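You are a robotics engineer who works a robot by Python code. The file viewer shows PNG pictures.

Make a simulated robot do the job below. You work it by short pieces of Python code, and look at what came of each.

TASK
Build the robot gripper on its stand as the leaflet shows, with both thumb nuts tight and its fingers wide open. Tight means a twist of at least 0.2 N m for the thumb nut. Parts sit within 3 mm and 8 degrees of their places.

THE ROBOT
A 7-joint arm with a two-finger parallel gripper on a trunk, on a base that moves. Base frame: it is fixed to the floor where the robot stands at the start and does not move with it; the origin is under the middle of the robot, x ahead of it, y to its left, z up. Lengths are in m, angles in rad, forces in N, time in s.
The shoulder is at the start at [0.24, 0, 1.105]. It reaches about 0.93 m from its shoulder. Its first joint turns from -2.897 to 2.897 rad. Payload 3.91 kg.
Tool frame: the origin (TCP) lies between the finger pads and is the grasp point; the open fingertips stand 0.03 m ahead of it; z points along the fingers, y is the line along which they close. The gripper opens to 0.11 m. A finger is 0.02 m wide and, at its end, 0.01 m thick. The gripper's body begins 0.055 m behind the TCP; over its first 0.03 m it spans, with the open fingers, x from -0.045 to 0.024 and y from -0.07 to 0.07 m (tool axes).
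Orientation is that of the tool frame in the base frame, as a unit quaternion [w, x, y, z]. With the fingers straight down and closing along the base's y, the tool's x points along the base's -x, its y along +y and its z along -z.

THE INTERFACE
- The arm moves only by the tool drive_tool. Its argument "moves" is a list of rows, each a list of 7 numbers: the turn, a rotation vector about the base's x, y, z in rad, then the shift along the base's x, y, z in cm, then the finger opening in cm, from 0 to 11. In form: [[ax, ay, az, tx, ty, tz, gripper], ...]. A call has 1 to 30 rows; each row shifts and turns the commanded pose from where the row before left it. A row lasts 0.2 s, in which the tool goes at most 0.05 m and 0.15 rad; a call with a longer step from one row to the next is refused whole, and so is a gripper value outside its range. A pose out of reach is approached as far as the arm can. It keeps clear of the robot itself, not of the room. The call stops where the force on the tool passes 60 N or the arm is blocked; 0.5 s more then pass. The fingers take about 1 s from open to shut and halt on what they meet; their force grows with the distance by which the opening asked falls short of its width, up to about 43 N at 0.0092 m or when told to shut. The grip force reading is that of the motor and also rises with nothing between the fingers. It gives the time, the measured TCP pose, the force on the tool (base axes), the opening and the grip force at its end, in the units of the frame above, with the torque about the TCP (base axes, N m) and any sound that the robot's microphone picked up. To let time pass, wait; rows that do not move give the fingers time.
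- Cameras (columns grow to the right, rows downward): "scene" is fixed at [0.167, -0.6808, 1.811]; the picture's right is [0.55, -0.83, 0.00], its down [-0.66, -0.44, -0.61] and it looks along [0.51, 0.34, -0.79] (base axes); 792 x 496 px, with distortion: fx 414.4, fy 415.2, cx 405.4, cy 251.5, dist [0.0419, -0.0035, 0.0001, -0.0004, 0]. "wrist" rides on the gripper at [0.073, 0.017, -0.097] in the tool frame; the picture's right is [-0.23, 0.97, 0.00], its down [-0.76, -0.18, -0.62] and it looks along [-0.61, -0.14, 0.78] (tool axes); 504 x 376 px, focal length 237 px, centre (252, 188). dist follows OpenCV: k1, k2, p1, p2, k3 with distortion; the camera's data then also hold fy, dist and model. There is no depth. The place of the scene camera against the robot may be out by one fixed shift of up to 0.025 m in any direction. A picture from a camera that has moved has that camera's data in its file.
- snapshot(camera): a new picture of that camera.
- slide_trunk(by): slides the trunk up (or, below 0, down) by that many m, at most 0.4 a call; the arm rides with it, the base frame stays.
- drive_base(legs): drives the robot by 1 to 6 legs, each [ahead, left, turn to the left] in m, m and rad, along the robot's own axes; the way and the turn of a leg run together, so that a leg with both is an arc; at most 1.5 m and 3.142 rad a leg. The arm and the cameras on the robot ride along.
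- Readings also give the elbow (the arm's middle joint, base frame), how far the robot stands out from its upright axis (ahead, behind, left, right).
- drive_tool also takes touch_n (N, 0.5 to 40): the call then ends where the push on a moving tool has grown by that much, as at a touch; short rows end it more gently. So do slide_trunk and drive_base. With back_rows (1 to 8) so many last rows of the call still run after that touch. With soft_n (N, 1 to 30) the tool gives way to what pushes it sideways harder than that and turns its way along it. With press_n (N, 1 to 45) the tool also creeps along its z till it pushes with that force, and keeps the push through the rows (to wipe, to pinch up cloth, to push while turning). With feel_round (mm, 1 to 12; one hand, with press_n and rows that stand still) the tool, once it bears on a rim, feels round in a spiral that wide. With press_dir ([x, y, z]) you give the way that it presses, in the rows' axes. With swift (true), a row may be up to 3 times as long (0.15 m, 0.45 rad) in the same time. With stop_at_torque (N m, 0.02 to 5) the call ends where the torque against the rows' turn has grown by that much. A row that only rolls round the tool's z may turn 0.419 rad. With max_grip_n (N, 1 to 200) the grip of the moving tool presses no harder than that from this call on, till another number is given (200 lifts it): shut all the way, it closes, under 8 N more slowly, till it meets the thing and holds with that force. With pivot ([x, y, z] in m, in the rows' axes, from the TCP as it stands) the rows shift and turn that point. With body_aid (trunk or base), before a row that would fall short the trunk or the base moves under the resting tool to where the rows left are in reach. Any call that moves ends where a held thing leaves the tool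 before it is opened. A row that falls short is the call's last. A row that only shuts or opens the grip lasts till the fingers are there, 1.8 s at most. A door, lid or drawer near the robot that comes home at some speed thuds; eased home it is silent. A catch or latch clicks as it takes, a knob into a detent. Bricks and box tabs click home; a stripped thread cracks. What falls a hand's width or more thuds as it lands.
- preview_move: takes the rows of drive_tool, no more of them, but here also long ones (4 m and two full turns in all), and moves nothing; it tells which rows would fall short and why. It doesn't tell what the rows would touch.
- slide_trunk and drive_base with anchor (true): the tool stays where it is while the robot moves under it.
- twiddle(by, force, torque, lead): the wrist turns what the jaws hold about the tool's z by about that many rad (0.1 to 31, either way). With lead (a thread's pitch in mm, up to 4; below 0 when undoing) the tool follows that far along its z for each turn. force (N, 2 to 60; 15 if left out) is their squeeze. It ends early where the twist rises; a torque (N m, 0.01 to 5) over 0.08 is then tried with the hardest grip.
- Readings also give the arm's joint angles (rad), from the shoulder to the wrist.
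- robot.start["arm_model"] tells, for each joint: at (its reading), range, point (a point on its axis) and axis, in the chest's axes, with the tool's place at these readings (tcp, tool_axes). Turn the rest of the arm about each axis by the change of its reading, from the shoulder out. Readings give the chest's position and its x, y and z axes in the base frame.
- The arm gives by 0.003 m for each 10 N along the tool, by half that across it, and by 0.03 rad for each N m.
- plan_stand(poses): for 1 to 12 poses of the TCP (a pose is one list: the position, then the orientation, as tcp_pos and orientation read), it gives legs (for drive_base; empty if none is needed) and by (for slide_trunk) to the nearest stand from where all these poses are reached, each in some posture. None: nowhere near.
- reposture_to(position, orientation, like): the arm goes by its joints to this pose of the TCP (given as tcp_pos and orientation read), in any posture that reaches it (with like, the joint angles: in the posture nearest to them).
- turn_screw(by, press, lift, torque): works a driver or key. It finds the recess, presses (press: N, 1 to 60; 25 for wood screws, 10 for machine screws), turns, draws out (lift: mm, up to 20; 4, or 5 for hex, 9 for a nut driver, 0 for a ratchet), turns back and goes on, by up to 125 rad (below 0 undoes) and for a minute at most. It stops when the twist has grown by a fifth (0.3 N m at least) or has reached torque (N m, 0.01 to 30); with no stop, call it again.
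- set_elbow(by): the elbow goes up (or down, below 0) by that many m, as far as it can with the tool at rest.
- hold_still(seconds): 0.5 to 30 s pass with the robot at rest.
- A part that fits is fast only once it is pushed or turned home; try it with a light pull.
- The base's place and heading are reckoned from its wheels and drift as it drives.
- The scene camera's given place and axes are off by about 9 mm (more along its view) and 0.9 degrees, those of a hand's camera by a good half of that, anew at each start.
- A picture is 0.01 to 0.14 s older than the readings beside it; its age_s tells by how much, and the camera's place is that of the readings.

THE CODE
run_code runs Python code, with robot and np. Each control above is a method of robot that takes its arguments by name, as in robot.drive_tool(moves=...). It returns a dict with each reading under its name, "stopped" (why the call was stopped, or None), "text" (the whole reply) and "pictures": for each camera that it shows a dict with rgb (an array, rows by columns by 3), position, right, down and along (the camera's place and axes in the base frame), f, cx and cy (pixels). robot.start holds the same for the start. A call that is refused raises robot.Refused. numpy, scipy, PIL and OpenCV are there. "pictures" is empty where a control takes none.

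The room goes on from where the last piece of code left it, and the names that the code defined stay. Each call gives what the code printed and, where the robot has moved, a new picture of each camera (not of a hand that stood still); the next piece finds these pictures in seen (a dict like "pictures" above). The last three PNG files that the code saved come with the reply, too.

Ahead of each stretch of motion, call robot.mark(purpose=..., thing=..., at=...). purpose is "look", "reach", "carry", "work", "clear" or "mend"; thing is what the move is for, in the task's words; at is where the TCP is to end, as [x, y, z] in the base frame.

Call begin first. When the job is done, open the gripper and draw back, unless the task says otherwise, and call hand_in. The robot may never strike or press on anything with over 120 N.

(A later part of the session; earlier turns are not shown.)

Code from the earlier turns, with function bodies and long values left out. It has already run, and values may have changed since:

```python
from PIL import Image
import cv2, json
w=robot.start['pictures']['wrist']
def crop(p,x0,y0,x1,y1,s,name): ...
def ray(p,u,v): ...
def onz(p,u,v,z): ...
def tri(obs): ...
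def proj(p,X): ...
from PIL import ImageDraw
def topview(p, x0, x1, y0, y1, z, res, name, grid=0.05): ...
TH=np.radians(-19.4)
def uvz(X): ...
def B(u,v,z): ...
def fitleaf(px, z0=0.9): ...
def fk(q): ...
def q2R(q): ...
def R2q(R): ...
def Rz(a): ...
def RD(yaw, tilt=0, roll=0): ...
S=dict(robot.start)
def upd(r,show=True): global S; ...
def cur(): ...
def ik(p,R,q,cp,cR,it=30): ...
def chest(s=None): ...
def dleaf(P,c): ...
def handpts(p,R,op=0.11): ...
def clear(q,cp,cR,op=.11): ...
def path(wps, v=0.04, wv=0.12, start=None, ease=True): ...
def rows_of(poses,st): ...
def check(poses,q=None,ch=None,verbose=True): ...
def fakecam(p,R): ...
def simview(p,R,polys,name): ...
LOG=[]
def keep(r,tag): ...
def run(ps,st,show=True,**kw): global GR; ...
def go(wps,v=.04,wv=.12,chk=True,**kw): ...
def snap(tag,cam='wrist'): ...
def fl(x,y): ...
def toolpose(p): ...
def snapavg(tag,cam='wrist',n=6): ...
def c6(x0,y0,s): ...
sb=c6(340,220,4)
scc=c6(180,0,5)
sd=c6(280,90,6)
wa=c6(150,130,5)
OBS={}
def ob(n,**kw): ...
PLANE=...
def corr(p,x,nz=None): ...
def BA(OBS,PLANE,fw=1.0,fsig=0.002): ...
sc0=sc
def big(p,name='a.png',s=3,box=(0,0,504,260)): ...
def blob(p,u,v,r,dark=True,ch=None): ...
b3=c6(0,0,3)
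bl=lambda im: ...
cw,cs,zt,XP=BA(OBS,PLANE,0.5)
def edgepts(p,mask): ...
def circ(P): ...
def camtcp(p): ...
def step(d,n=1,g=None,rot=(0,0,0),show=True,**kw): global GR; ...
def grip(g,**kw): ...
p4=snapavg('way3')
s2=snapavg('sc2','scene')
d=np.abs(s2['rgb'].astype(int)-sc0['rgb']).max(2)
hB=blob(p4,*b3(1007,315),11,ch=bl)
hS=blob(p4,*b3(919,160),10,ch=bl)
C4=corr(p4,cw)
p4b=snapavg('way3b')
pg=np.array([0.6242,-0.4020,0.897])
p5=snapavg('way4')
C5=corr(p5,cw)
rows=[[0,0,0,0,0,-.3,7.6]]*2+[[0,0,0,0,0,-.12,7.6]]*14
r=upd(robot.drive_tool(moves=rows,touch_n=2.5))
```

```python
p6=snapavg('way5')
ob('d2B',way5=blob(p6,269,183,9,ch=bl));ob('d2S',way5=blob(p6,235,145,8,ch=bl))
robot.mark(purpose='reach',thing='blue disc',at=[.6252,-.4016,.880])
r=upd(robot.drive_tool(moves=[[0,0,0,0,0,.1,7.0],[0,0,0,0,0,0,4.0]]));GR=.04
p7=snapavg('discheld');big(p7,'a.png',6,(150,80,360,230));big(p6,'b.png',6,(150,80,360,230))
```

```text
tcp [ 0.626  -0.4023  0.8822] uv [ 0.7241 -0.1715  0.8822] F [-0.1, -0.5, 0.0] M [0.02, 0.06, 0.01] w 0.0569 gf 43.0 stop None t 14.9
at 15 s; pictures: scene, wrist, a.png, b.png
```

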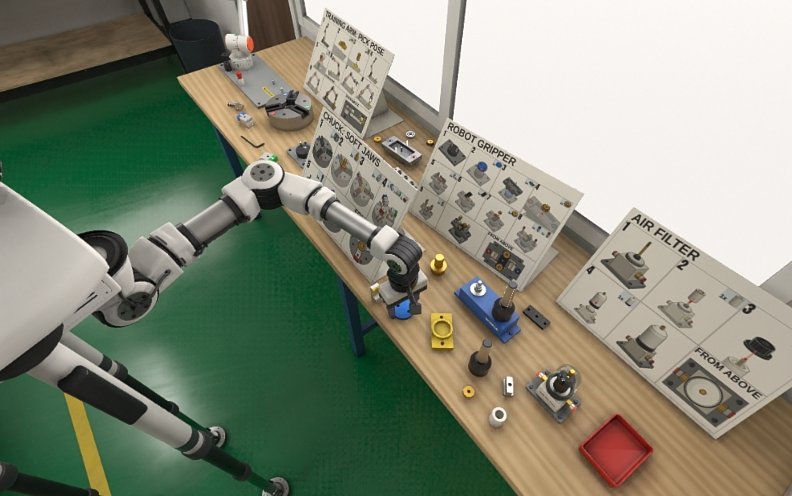

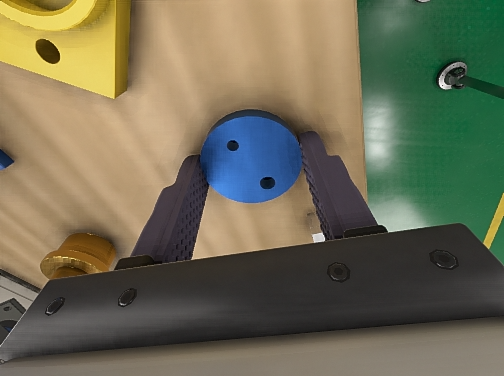

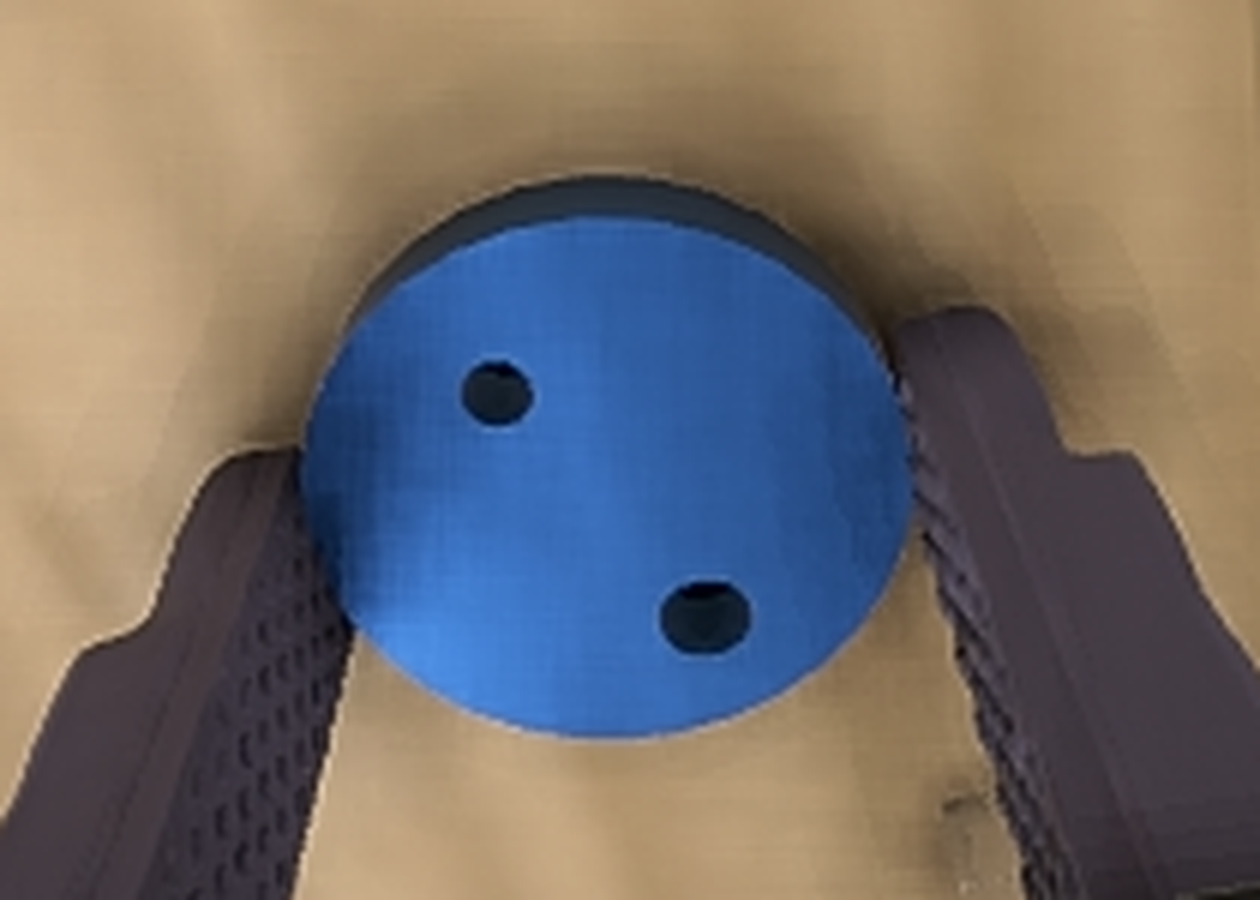

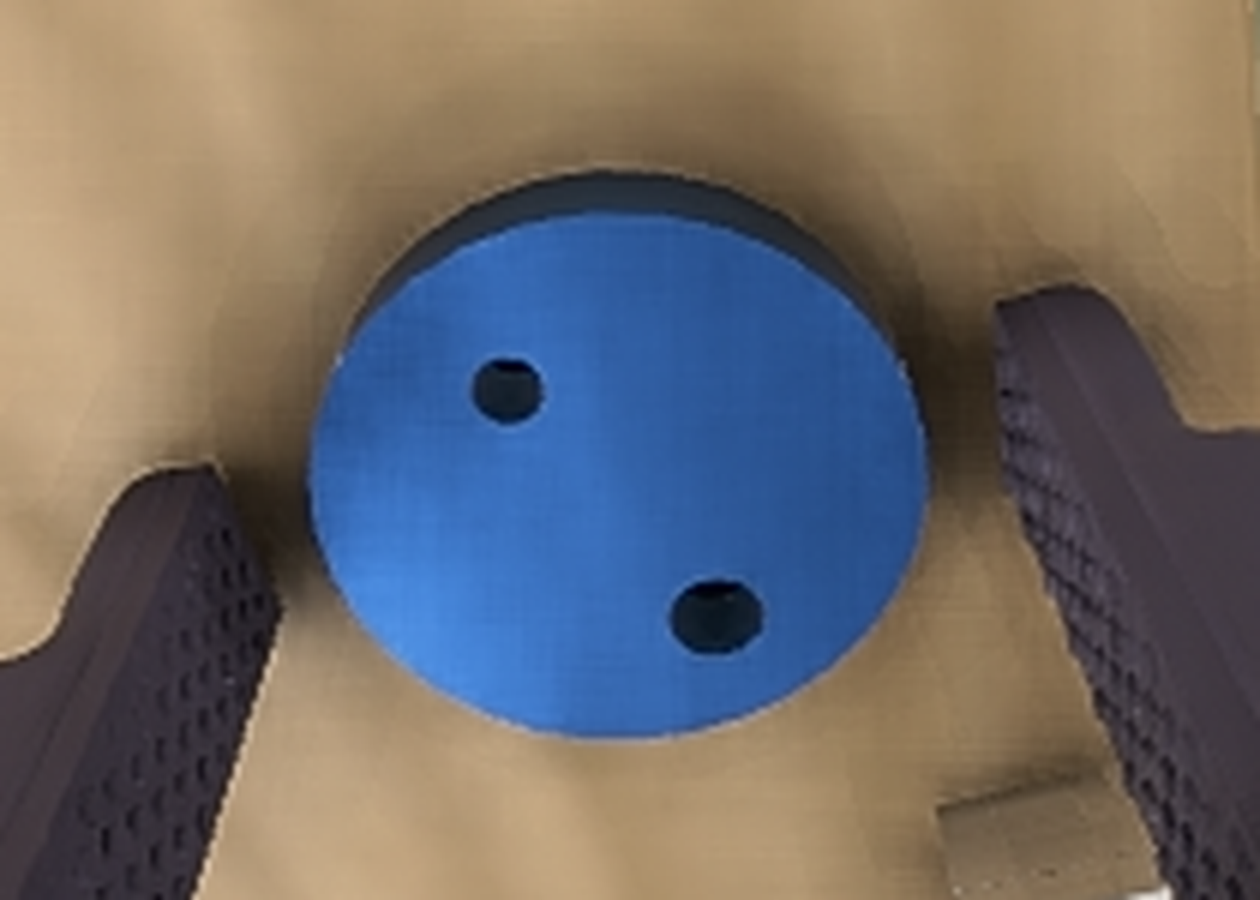

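```python
for L in LOG[-4:]:
    if L['cam']=='wrist':
        t,R=camtcp(L['pic']);print(L['tag'],t.round(4),L['tcp'])
print(S['chest position'],S['joint angles'])
t,Rt,_,_=fk(S['joint angles']);cp,cR=chest();print('fk',(cR@t+cp).round(4))
ob('yh',way4=blob(p5,69.5,47.5,14),way5=blob(p6,42,50,16),discheld=blob(p7,47,50,16))
ob('ycor',way4=b3(381,272),way5=(110.5,98.5))
ob('blc2',way2=b3(303,175),way3=b3(159,254),way4=b3(95,452),way1=fl(924,921))
ob('f1c',way3=b3(1238,480))
for k in('discB','discS','d2B','d2S'): PLANE.pop(k,None)
PLANE['blc2']=0.0
cw,cs,zt,XP=BA(OBS,PLANE,0.5)
for n in ['discB','discS','d2B','d2S','yh']: print(n,XP[n].round(4))
def tcam(cw_=None): return corr(fakecam(np.zeros(3),np.eye(3)),cw if cw_ is None else cw_)
im=cv2.resize(p7['rgb'],None,fx=4,fy=4,interpolation=cv2.INTER_CUBIC).astype(int)
m=(im[...,2]>85)&(im[...,2]-im[...,0]>40);m[:,:700]=0
E=(edgepts(p7,m)+.5)/4-.5
E=E[(E[:,0]>212)&(E[:,0]<296)|(E[:,1]<150)]
hB7=blob(p7,*c6(150,80,6)(705,618),9,ch=bl);hS7=blob(p7,*c6(150,80,6)(498,394),8,ch=bl)
T=tcam()
for z in(.018,.020,.022,.024):
    P=np.array([onz(T,*e,z) for e in E[::5]]);c,rr=circ(P)
    a,b=onz(T,*hB7,z),onz(T,*hS7,z)
    print(z,c.round(4),round(2*rr,4),np.std(np.linalg.norm(P[:,:2]-c,axis=1)).round(5),a.round(4),b.round(4),np.linalg.norm(a-b).round(4))
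```

```text
way3b [ 0.6783 -0.3903  0.8977] [ 0.6787 -0.3917  0.8977]
way4 [ 0.6247 -0.4013  0.8974] [ 0.6255 -0.4021  0.8971]
way5 [ 0.6258 -0.4014  0.8795] [ 0.6252 -0.4016  0.879 ]
discheld [ 0.6263 -0.4022  0.8809] [ 0.626  -0.4023  0.8822]
[0.1403, 0.0002, 1.1062] [0.024, 1.639, 1.689, 1.576, 1.503, 1.45, 0.415]
fk [ 0.6264 -0.4022  0.8814]
cw [-0.0013 -0.0002  0.0038  0.0014  0.003  -0.0061  0.0001] +- [0.001  0.0009 0.0013 0.0033 0.0033 0.0035 0.0019]
cs [ 0.007  -0.0135 -0.0136 -0.0084 -0.003  -0.008 ] zt 0.8500 +- 0.0021 cost 32.39093044691729
fing res [[1.5, -0.7], [2.2, 1.6], [-1.0, -0.2], [-1.6, 0.5]]
discB [ 0.6794 -0.3739  0.8584]
discS [ 0.6814 -0.4056  0.8562]
d2B [ 0.624  -0.3852  0.8592]
d2S [ 0.6242 -0.4174  0.8593]
yh [ 0.6563 -0.4988  0.8635]
0.018 [0.0031 0.0003] 0.056 0.00016 [-0.0111  0.0069  0.018 ] [ 0.017  -0.0064  0.018 ] 0.0311
0.02 [ 0.0018 -0.    ] 0.057 0.00016 [-0.0126  0.0067  0.02  ] [ 0.016  -0.0068  0.02  ] 0.0316
0.022 [ 0.0006 -0.0003] 0.058 0.00016 [-0.0141  0.0065  0.022 ] [ 0.015  -0.0072  0.022 ] 0.0322
0.024 [-0.0007 -0.0006] 0.059 0.00017 [-0.0156  0.0064  0.024 ] [ 0.014  -0.0077  0.024 ] 0.0328
at 15 s; pictures: none, as the robot has not moved
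```

```python
ZT=0.850
scC=corr(sc0,cs);C0=corr(w,cw)
for n,px,z in[('NR',wa(659,424),.861),('NL',wa(875,440),.861),('FR',wa(634,520),.861),('FL',wa(835,536),.861),('tnut',wa(510,397),.866)]:
    print(n,uvz(onz(C0,*px,z)).round(4))
print('pins',[uvz(tri([(C0,*a),(scC,*b)])[0]).round(4) for a,b in[(wa(726,548),sd(150,345)),(wa(803,555),sd(123,315))]])
for n,px,z in[('gear',sd(901,308),.86),('nut1',sd(586,293),.858),('white',sd(783,265),.855),('hred',sd(802,401),.876),('hblue',sd(659,303),.876),('nut2',sb(514,686),.858),('bar',sb(787,385),.855),('chuck',scc(545,520),.91),('blueJaw',scc(325,595),.87),('x',scc(275,527),.86),('arm',scc(295,210),.99),('red',scc(293,372),.92),('edge1',(190,78),.85),('edge2',(370,315),.85),('edge3',(515,495),.85),('far',(590,250),.85)]:
    print(n,uvz(onz(scC,*px,z)).round(3))
topview(corr(s2,cs),0.7,1.4,-0.3,0.95,.86,0.0008,'a.png',0.1)
crop(s2,170,20,320,180,8,'b.png')
```

```text
NR [0.7931 0.471  0.861 ]
NL [0.7918 0.5659 0.861 ]
FR [0.8554 0.4714 0.861 ]
FL [0.8556 0.5666 0.861 ]
tnut [0.78   0.4053 0.866 ]
pins [array([0.823 , 0.5011, 0.8992]), array([0.8244, 0.5347, 0.8984])]
gear [1.214 0.31  0.86 ]
nut1 [1.073 0.437 0.858]
white [1.187 0.39  0.855]
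hred [1.102 0.265 0.876]
hblue [1.089 0.384 0.876]
nut2 [ 0.712 -0.431  0.858]
bar [ 0.983 -0.395  0.855]
chuck [0.892 0.737 0.91 ]
blueJaw [0.741 0.807 0.87 ]
x [0.751 0.923 0.86 ]
arm [0.889 1.096 0.99 ]
red [0.825 1.009 0.92 ]
edge1 [0.689 1.219 0.85 ]
edge2 [ 0.647 -0.133  0.85 ]
edge3 [ 0.649 -0.634  0.85 ]
far [ 1.272 -0.343  0.85 ]
at 15 s; pictures: a.png, b.png
```

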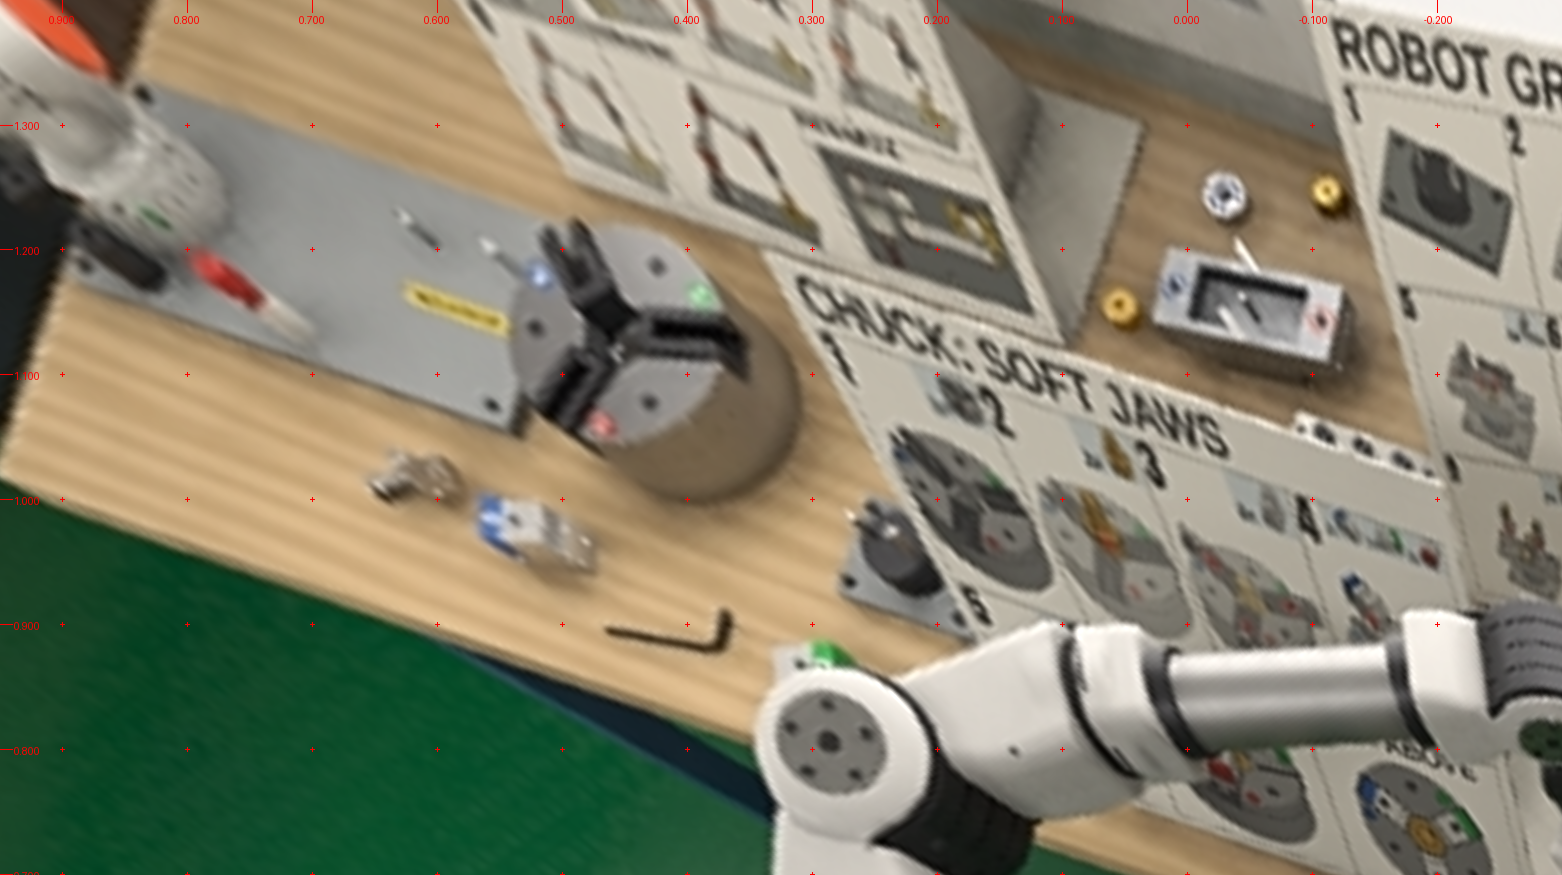

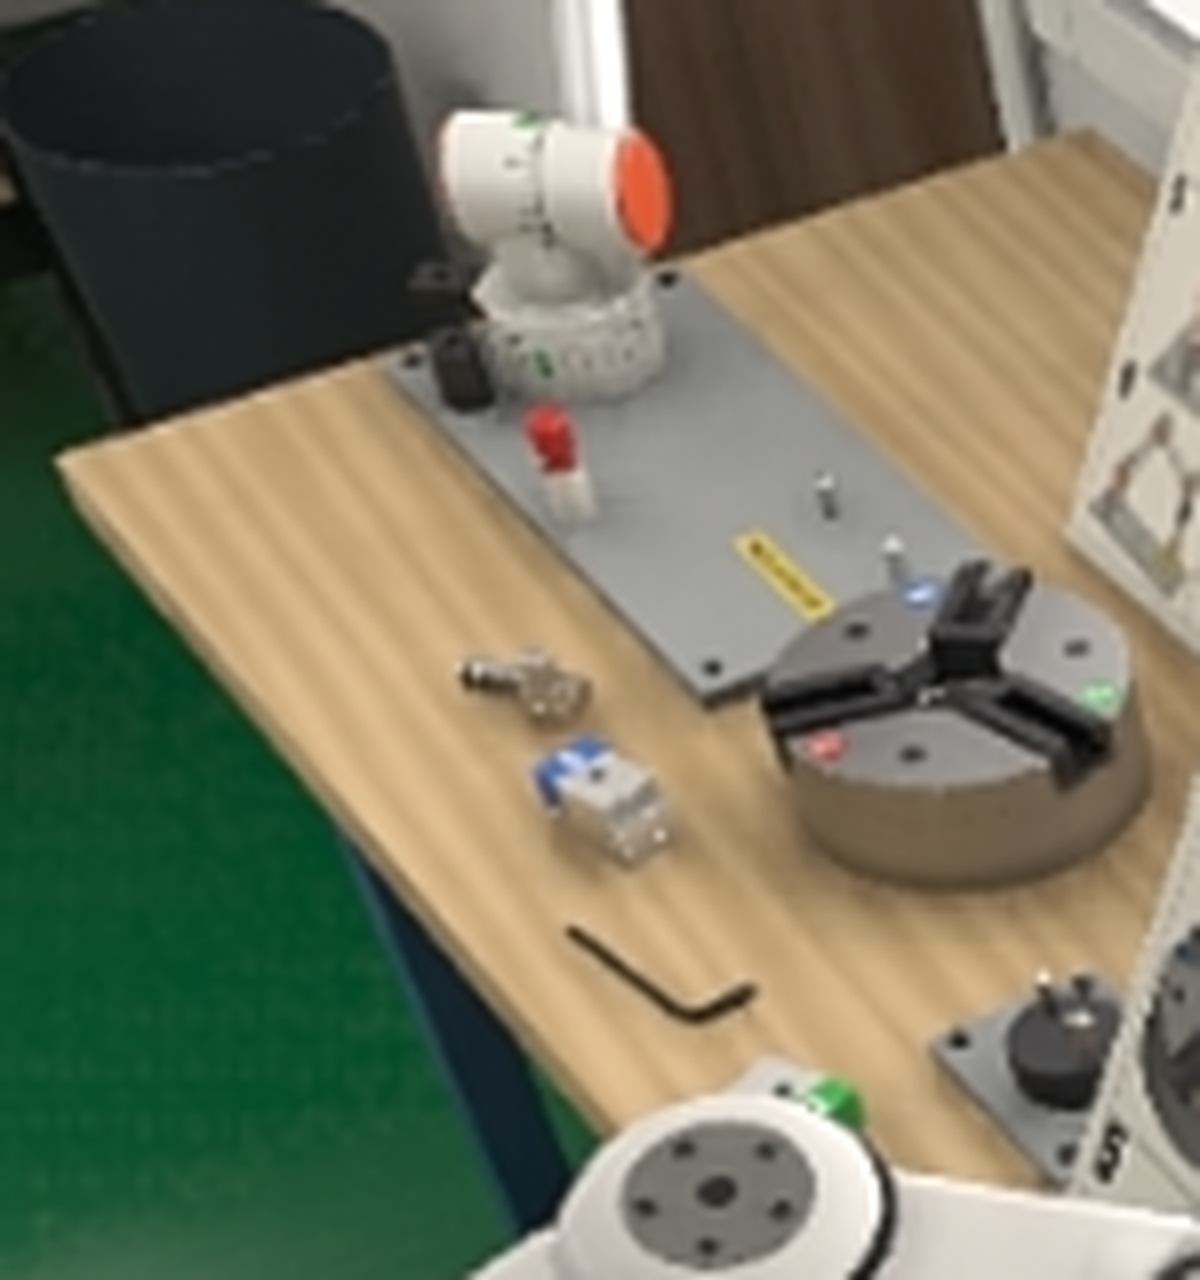

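```python
def leg_to(u,v,hd,frm=None):
    b=np.array(S['robot x, y, heading'] if frm is None else frm);T=B(u,v,0)[:2]
    d=Rz(-b[2])[:2,:2]@(T-b[:2]);a=hd-b[2]
    if abs(a)<1e-6: return [float(d[0]),float(d[1]),0.]
    Vm=np.array([[np.sin(a),-(1-np.cos(a))],[1-np.cos(a),np.sin(a)]])/a
    t=np.linalg.solve(Vm,d);return [float(t[0]),float(t[1]),float(a)]
def simleg(leg,q,b=None,op=.11,n=20):
    b=np.array(S['robot x, y, heading'] if b is None else b,float);worst={};cz=S['chest position'][2]
    for i in range(n):
        b[2]+=leg[2]/n/2;b[:2]+=Rz(b[2])[:2,:2]@np.array(leg[:2])/n;b[2]+=leg[2]/n/2
        cR=Rz(b[2]);cp=np.array([b[0],b[1],cz])+cR@[.139,.001,0];o,el=clear(q,cp,cR,op)
        for k in o:
            if k not in worst or o[k][0]<worst[k][0]: worst[k]=(round(float(o[k][0]),3),o[k][1])
    t,Rt,_,_=fk(q);print('leg',np.round(leg,3),worst,'end base',uvz([b[0],b[1],0]).round(3),'tcp',uvz(cR@t+cp).round(3))
    return b,(cp,cR),(cR@t+cp,cR@Rt)
p0,_=cur()
wps=[(p0+[0,0,.035],RD(65),.04),(np.array([.585,-.385,1.0]),RD(80),.04),(np.array([.52,-.2,1.04]),RD(150),.04),(np.array([.505,.055,1.04]),RD(245),.04)]
ps,st=path(wps,.045,.14);q=check(ps)
print(robot.preview_move(moves=rows_of(ps,st))['text'])
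leg=leg_to(.30,.47,TH)
b,ch,(pe,Re)=simleg(leg,q,op=.06)
ps2,_=path([(B(.805,.478,.96),RD(225),.04),(B(.824,.518,.915),RD(225),.04)],start=(pe,Re,.04));q2=check(ps2,q,ch)
for yw in(70,):
    ps3,_=path([(B(.87,.52,1.05),RD(200),.08),(B(1.0,.42,1.2),RD(yw+60),.08),(B(1.1,.32,1.1),RD(yw+90),.08),(B(1.214,.31,.88),RD(yw+90),.04)],start=(B(.824,.518,.915),RD(225),.04));q3=check(ps3,q2,ch)
```

```text
25 rows; clear {'upper': (0.188, 'chuck'), 'fore': (0.093, 'chuck'), 'wrist': (0.085, 'chuck'), 'hand': (0.077, 'chuck')} ikerr 0.0000 lim 0.08 q [-1.62  2.04  1.2   2.47  1.    1.42 -2.03] elbow uv [0.14 0.38 1.28]
every row is in reach
leg [ 0.377  0.416 -0.341] {'upper': (0.224, 'chuck'), 'fore': (0.151, 'chuck'), 'wrist': (0.117, 'chuck'), 'hand': (0.067, 'chuck')} end base [0.3  0.47 0.  ] tcp [0.804 0.526 1.04 ]
6 rows; clear {'upper': (0.224, 'chuck'), 'fore': (0.073, 'chuck'), 'wrist': (0.07, 'chuck'), 'hand': (0.045, 'chuck')} ikerr 0.0000 lim 0.00 q [-1.41  2.02  1.67  2.51  1.37  1.15 -2.16] elbow uv [0.63 0.79 1.26]
27 rows; clear {'upper': (0.057, 'chuck'), 'fore': (0.063, 'arm'), 'wrist': (0.106, 'chuck'), 'hand': (0.075, 'chuck')} ikerr 0.0000 lim 0.07 q [-0.14  1.63  1.8   0.76  1.37  1.46 -0.6 ] elbow uv [0.9  0.49 1.12]
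at 15 s; pictures: scene, wrist
```

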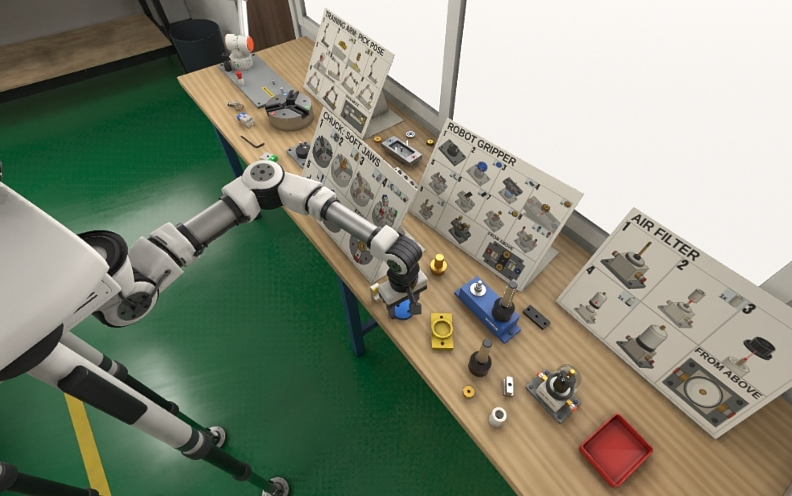

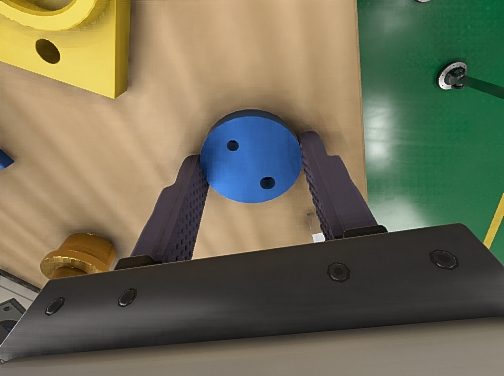

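```python
robot.mark(purpose='carry',thing='blue disc',at=[.949,.215,.91])
r=run(ps,st)
if not r['stopped'] and r['grip_width']>.05:
    r=upd(robot.drive_base(legs=[leg_to(.297,.465,TH)]));print(r['text'])
p8=snapavg('st1');big(p8)
```

```text
tcp [0.5031 0.0553 1.0392] uv [0.4562 0.2193 1.0392] F [-0.5, -0.6, -0.6] M [-0.02, -0.01, -0.01] w 0.0569 gf 42.9 stop None t 20.3
tcp [0.9265 0.2198 1.0395] uv [0.8009 0.5151 1.0395] F [-0.3, -0.2, 0.0] M [0.02, 0.02, 0.02] w 0.0569 gf 42.9 stop None t 24.0
clock: 24.0
tcp_pos: [0.9265, 0.2198, 1.0395]
orientation: [0.0, 0.922, 0.386, -0.004]
wrist_force: [-0.3, -0.2, 0.0]
moment: [0.02, 0.02, 0.02]
grip_width: 0.0569
grip_force: 42.9
joint angles: [-1.553, 1.887, 1.168, 2.466, 1.056, 1.56, -2.105]
elbow: [0.8081, 0.5617, 1.2321]
trunk travel left (down, up): [-0.62, 0.062]
robot x, y, heading: [0.431, 0.3364, -0.343]
stands out: [0.576, 0.34, 0.411, 0.34]
chest position: [0.5626, 0.2883, 1.1048]
chest axes: [[0.9426, -0.3339, 0.0004], [0.3339, 0.9426, 0.0003], [-0.0004, -0.0002, 1.0]]
at 24 s; pictures: scene, wrist, a.png
```

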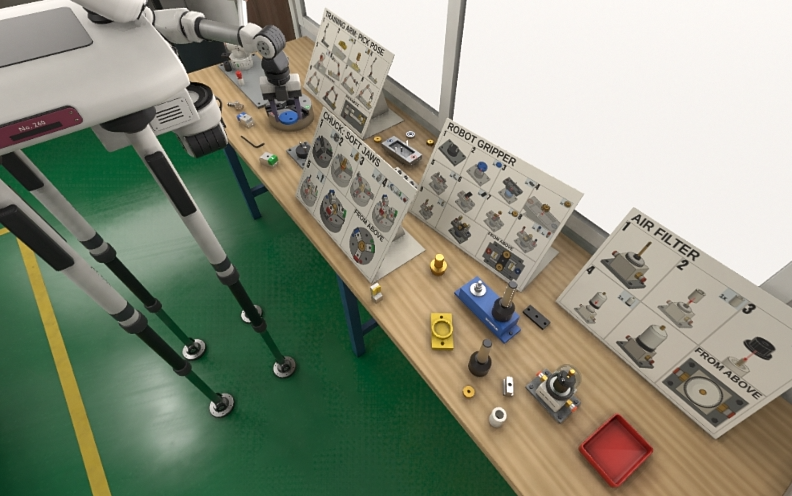

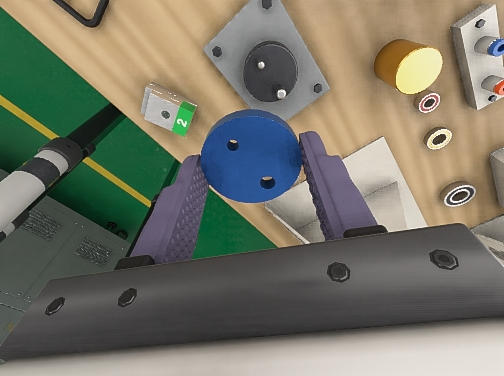

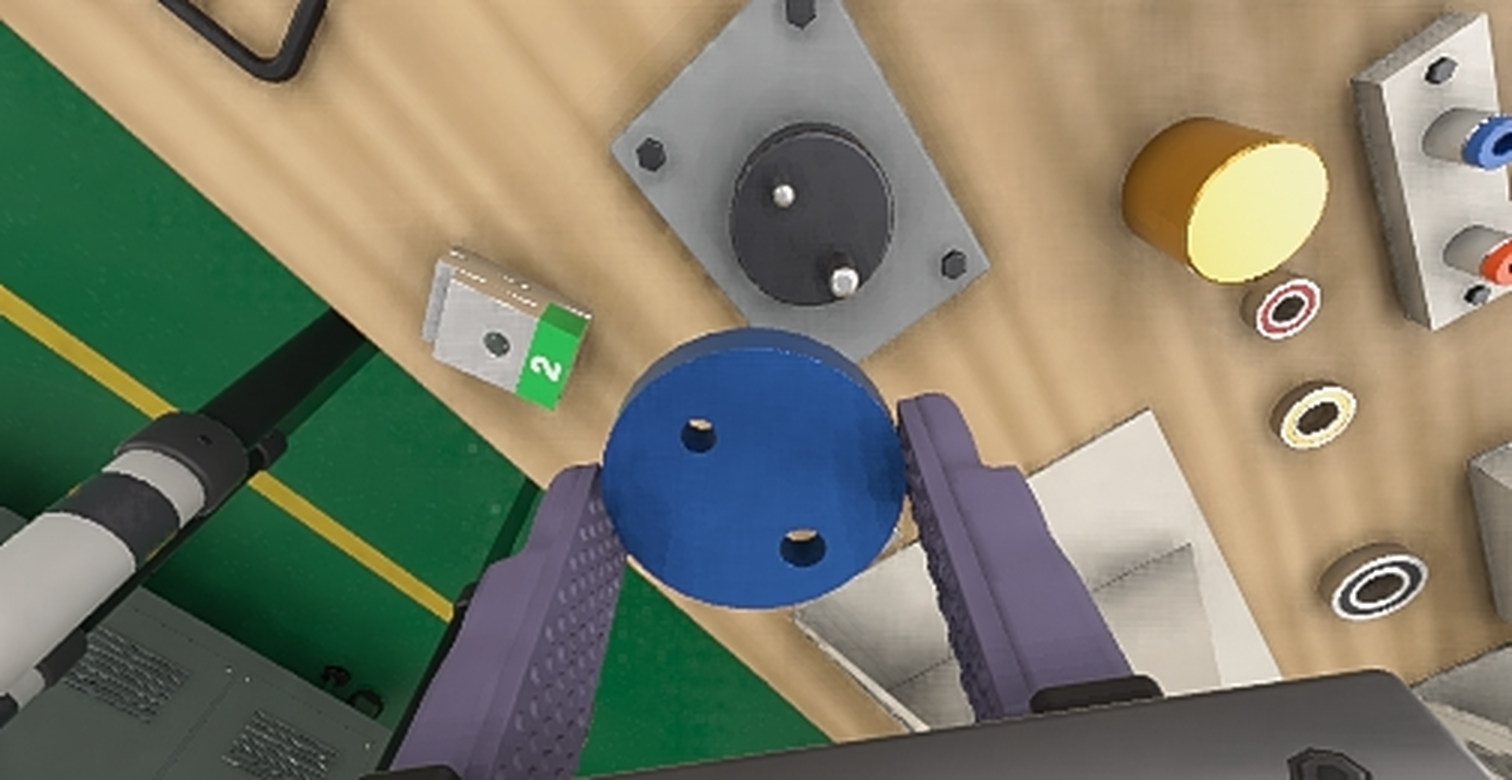

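```python
C8=corr(p8,cw)
for n,px,z in[('thin',b3(783,195),.899),('thick',b3(844,281),.899),('NL',b3(651,155),.861),('FR',b3(954,264),.861),('FL',b3(801,12),.861),('gold',b3(1257,210),.90),('blue',b3(1500,143),.90),('red',b3(1515,260),.90),('green',b3(496,344),.879),('plate',b3(1148,409),.852),('plate2',b3(794,612),.852)]:
    print(n,uvz(onz(C8,*px,z)).round(4))
crop(p8,190,0,340,130,8,'b.png')
```

```text
thin [0.8238 0.5313 0.899 ]
thick [0.8242 0.4994 0.899 ]
NL [0.7924 0.5617 0.861 ]
FR [0.8555 0.4677 0.861 ]
FL [0.8542 0.5612 0.861 ]
gold [0.9331 0.4406 0.9   ]
blue [0.992  0.4165 0.9   ]
red [0.9924 0.3759 0.9   ]
green [0.7092 0.5533 0.879 ]
plate [0.8927 0.3593 0.852 ]
plate2 [0.7024 0.3576 0.852 ]
at 24 s; pictures: b.png
```

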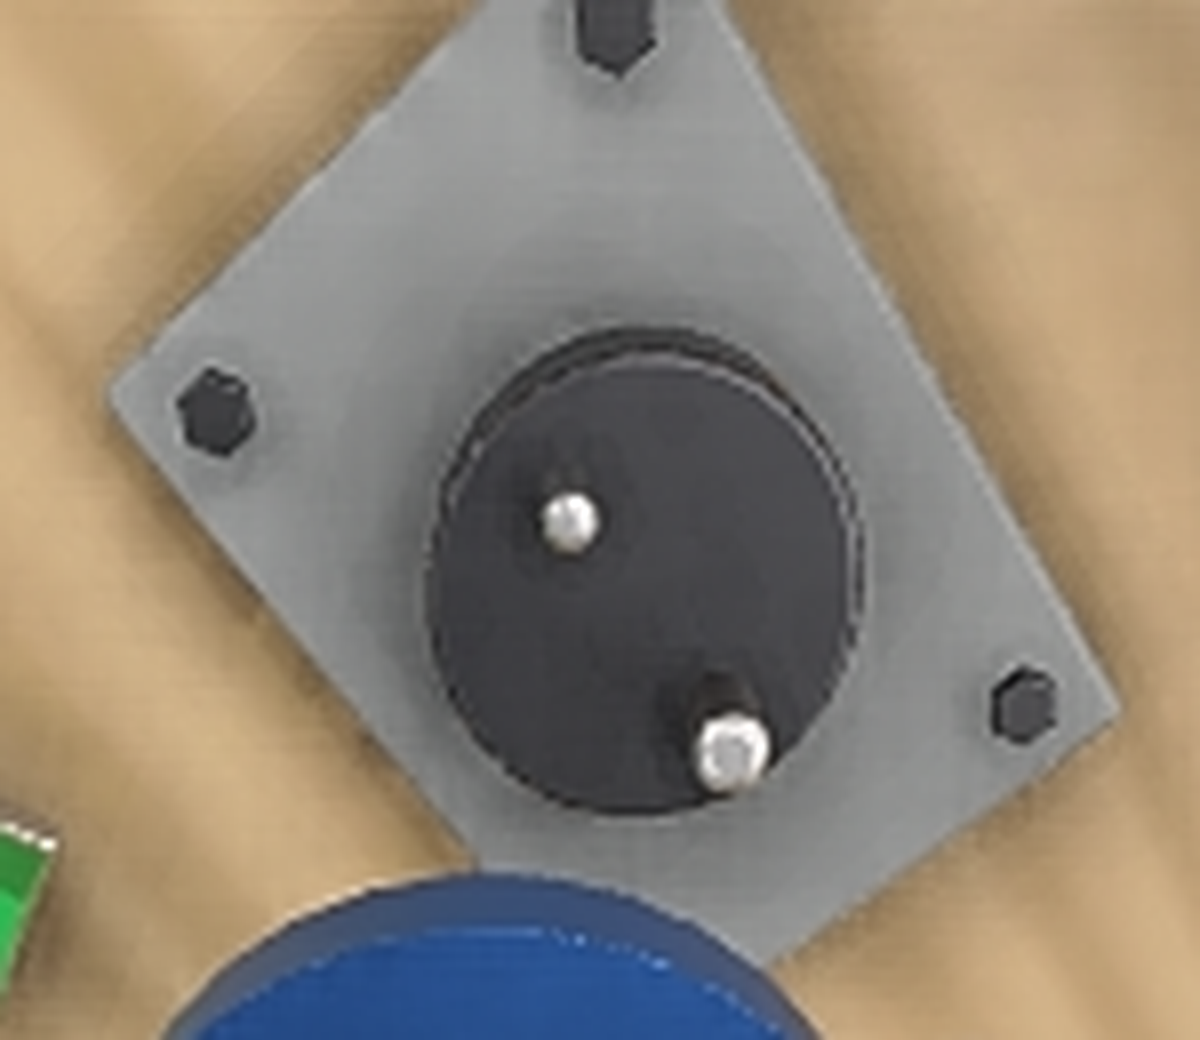

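```python
hB8=blob(p8,*b3(802,548),9,ch=bl);hS8=blob(p8,*b3(698,436),8,ch=bl);print(hB7,hB8,hS7,hS8)
wps=[(B(.815,.482,.985),RD(226),.04),(B(.820,.474,.944),RD(226.15),.04)]
ps,st=path(wps,.035);check(ps)
print(robot.preview_move(moves=rows_of(ps,st))['text'])
r=run(ps,st)
p9=snapavg('st2');big(p9);print(r['joint angles'])
```

```text
(267.134775424668, 182.49968767001835) (267.2994208925069, 182.93313833973528) (232.25092707045738, 145.1793790445721) (232.31006322444676, 145.48037407797682)
5 rows; clear {'upper': (0.222, 'chuck'), 'fore': (0.062, 'chuck'), 'wrist': (0.061, 'chuck'), 'hand': (0.05, 'chuck')} ikerr 0.0000 lim 0.05 q [-1.35  1.88  1.5   2.52  1.34  1.36 -2.3 ] elbow uv [0.65 0.78 1.22]
every row is in reach
tcp [0.932  0.1751 0.9432] uv [0.8209 0.4747 0.9432] F [0.4, 0.0, -0.1] M [0.01, 0.02, 0.0] w 0.0569 gf 42.6 stop None t 25.4
[-1.337, 1.878, 1.499, 2.517, 1.33, 1.367, -2.304]
at 25 s; pictures: scene, wrist, a.png
```

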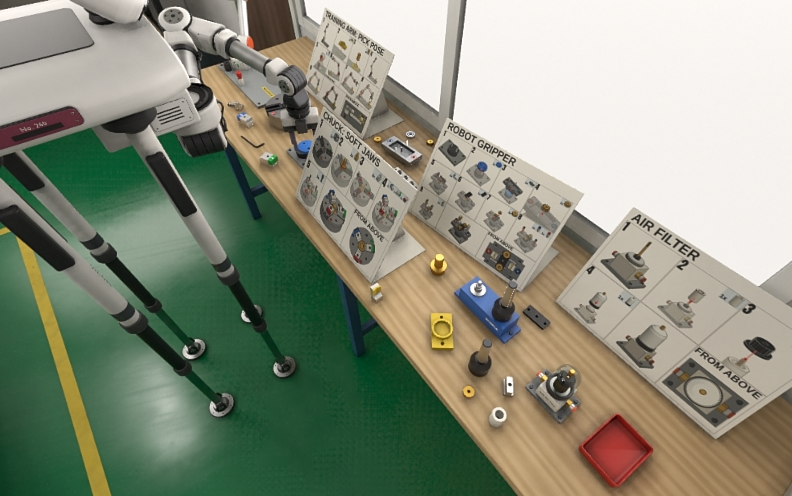

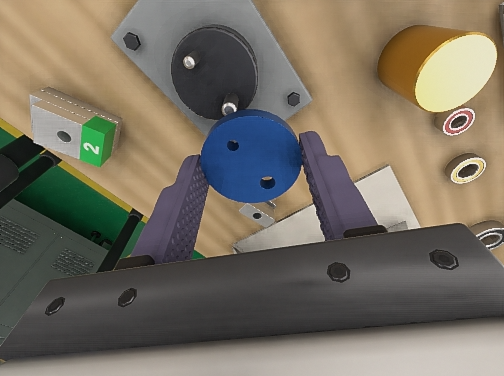

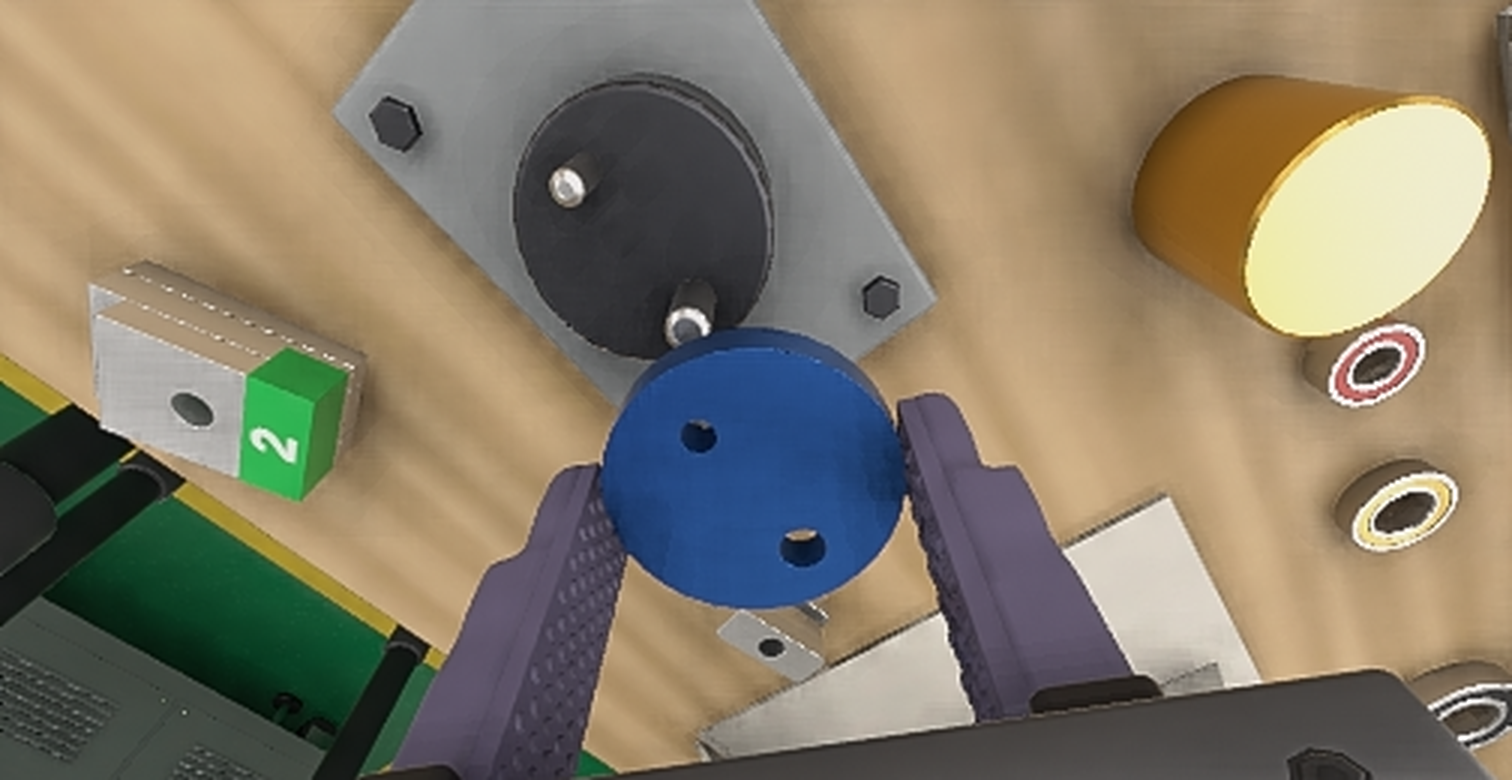

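```python
def zoom(p,cx,cy,r=20,s=20,name='a.png',marks=None,ry=None):
    ry=ry or r
    x0,y0=int(round(cx))-r,int(round(cy))-ry
    I=Image.fromarray(p['rgb']).crop((x0,y0,x0+2*r,y0+2*ry)).resize((2*r*s,2*ry*s),Image.BICUBIC);d=ImageDraw.Draw(I)
    if marks is not None:
        for M in marks:
            M=np.atleast_2d(M);pts=[((u-x0+.5)*s,(v-y0+.5)*s) for u,v in M]
            if len(pts)==1: a,b=pts[0];d.line([(a-6,b),(a+6,b)],fill=(255,0,0));d.line([(a,b-6),(a,b+6)],fill=(255,0,0))
            else: d.line(pts,fill=(255,0,0))
    if name: I.save(name)
    print('zoom',name,'c6(%d,%d,%d)'%(x0,y0,s));return I
def ring(c,r,n=48):
    a=np.linspace(0,2*np.pi,n+1);return np.array(c)+r*np.c_[np.cos(a),np.sin(a),0*a]
zoom(p9,214,72,52,12,'a.png');zoom(p8,270,72,36,16,'b.png')
```

```text
zoom a.png c6(162,20,12)
zoom b.png c6(234,36,16)
at 25 s; pictures: a.png, b.png
```

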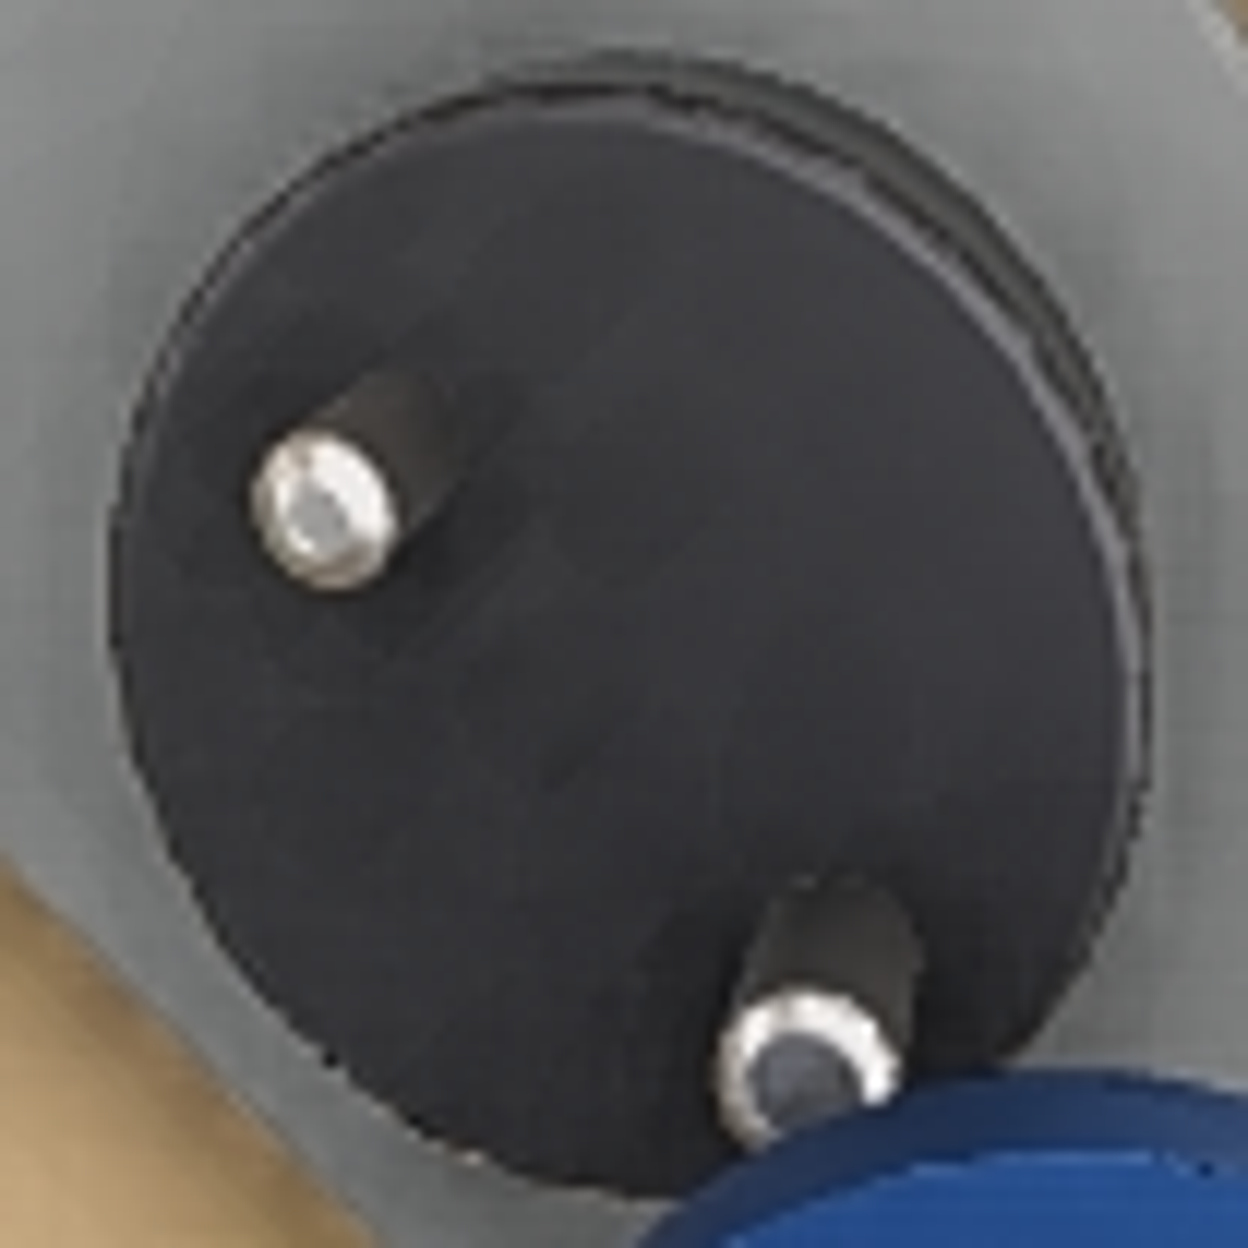

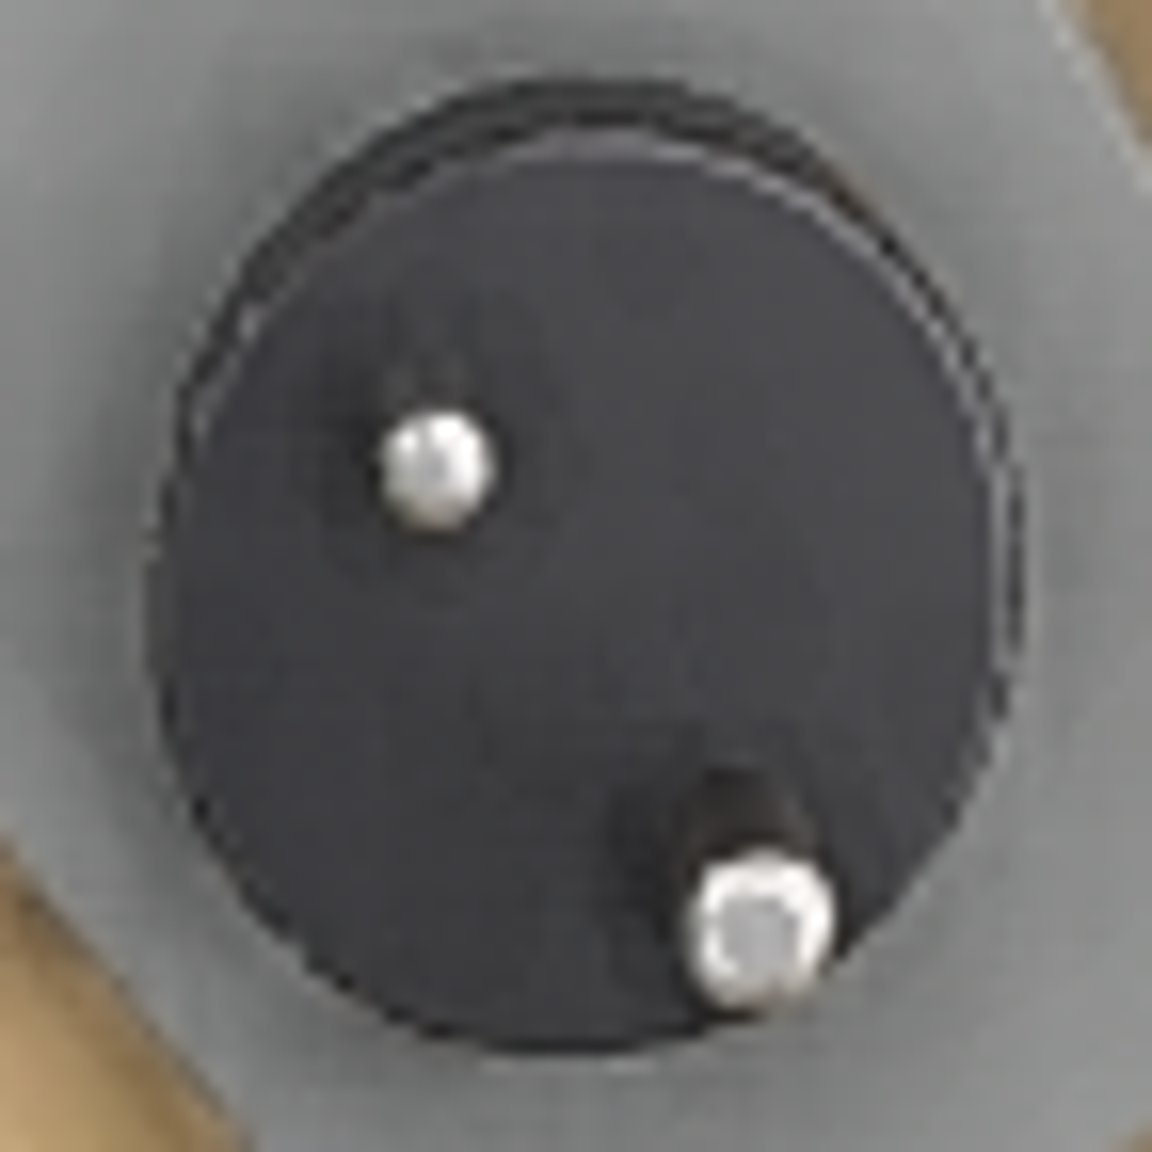

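```python
z9=c6(162,20,12);z8=c6(234,36,16)
ob('A_thin',st1=z8(433,468),st2=z9(319,514));ob('A_thick',st1=z8(758,936),st2=z9(804,1084))
ob('A_NL',st1=blob(p8,*b3(651,155),7),st2=blob(p9,*b3(395,124),11));ob('A_FR',st1=blob(p8,*b3(954,264),6),st2=blob(p9,*b3(881,297),8))
ob('A_green',st1=blob(p8,*b3(496,344),6),st2=blob(p9,*b3(192,408),9));ob('A_pl',st1=b3(1148,409),st2=b3(1166,495));PLANE['A_pl']=.002
ob('A_b1',st1=blob(p8,*b3(1288,308),4),st2=blob(p9,*b3(1376,364),7));ob('A_b2',st1=blob(p8,*b3(1317,414),6),st2=blob(p9,*b3(1404,510),9))
ob('A_cNL',st1=b3(610,149),st2=b3(331,110));ob('A_cFR',st1=b3(990,265),st2=b3(937,297))
cw,cs,zt,XP=BA(OBS,PLANE,0.5)
for n in XP:
    if n[:2]=='A_': print(n,XP[n].round(4),uvz(XP[n]).round(4))
C9=corr(p9,cw);T=tcam()
for z in(.896,.899,.902):
    a,b=onz(C9,*OBS['A_thick']['st2'],z),onz(C9,*OBS['A_thin']['st2'],z);print(z,uvz(a).round(4),uvz(b).round(4),np.linalg.norm(a-b).round(4))
hB9=blob(p9,*b3(802,548),9,ch=bl);hS9=blob(p9,*b3(698,436),8,ch=bl)
print(onz(T,*hB7,.0215),onz(T,*hS7,.0215))
```

```text
cw [-0.0011  0.0002  0.0038  0.0031  0.0025 -0.0049  0.0003] +- [0.001  0.0009 0.0013 0.0032 0.0032 0.0034 0.0019]
cs [ 0.0063 -0.012  -0.0129 -0.0095 -0.0032 -0.0093] zt 0.8500 +- 0.0020 cost 35.66741477778929
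fing res [[1.6, -0.7], [2.2, 1.6], [-1.1, -0.2], [-1.6, 0.5]]
A_thin [0.9522 0.228  0.8991] [0.8224 0.5313 0.8991]
A_thick [0.9419 0.1979 0.8999] [0.8227 0.4995 0.8999]
A_NL [0.9326 0.2672 0.8605] [0.7909 0.5618 0.8605]
A_FR [0.9613 0.1596 0.8657] [0.8537 0.4699 0.8657]
A_green [0.8519 0.2869 0.8791] [0.7083 0.5536 0.8791]
A_pl [0.96   0.0437 0.8516] [0.891  0.3602 0.8516]
A_b1 [1.0169 0.0385 0.8588] [0.9463 0.3741 0.8588]
A_b2 [ 0.9968 -0.0168  0.8571] [0.9457 0.3153 0.8571]
A_cNL [0.9273 0.28   0.8599] [0.7817 0.5721 0.8599]
A_cFR [0.9678 0.146  0.859 ] [0.8644 0.4591 0.859 ]
0.896 [0.8208 0.499  0.896 ] [0.8206 0.5315 0.896 ] 0.0325
0.899 [0.8217 0.4997 0.899 ] [0.8215 0.5315 0.899 ] 0.0319
0.902 [0.8226 0.5003 0.902 ] [0.8225 0.5315 0.902 ] 0.0312
[-0.01373604  0.00663517  0.0215    ] [ 0.01528278 -0.0070511   0.0215    ]
at 25 s; pictures: none, as the robot has not moved
```

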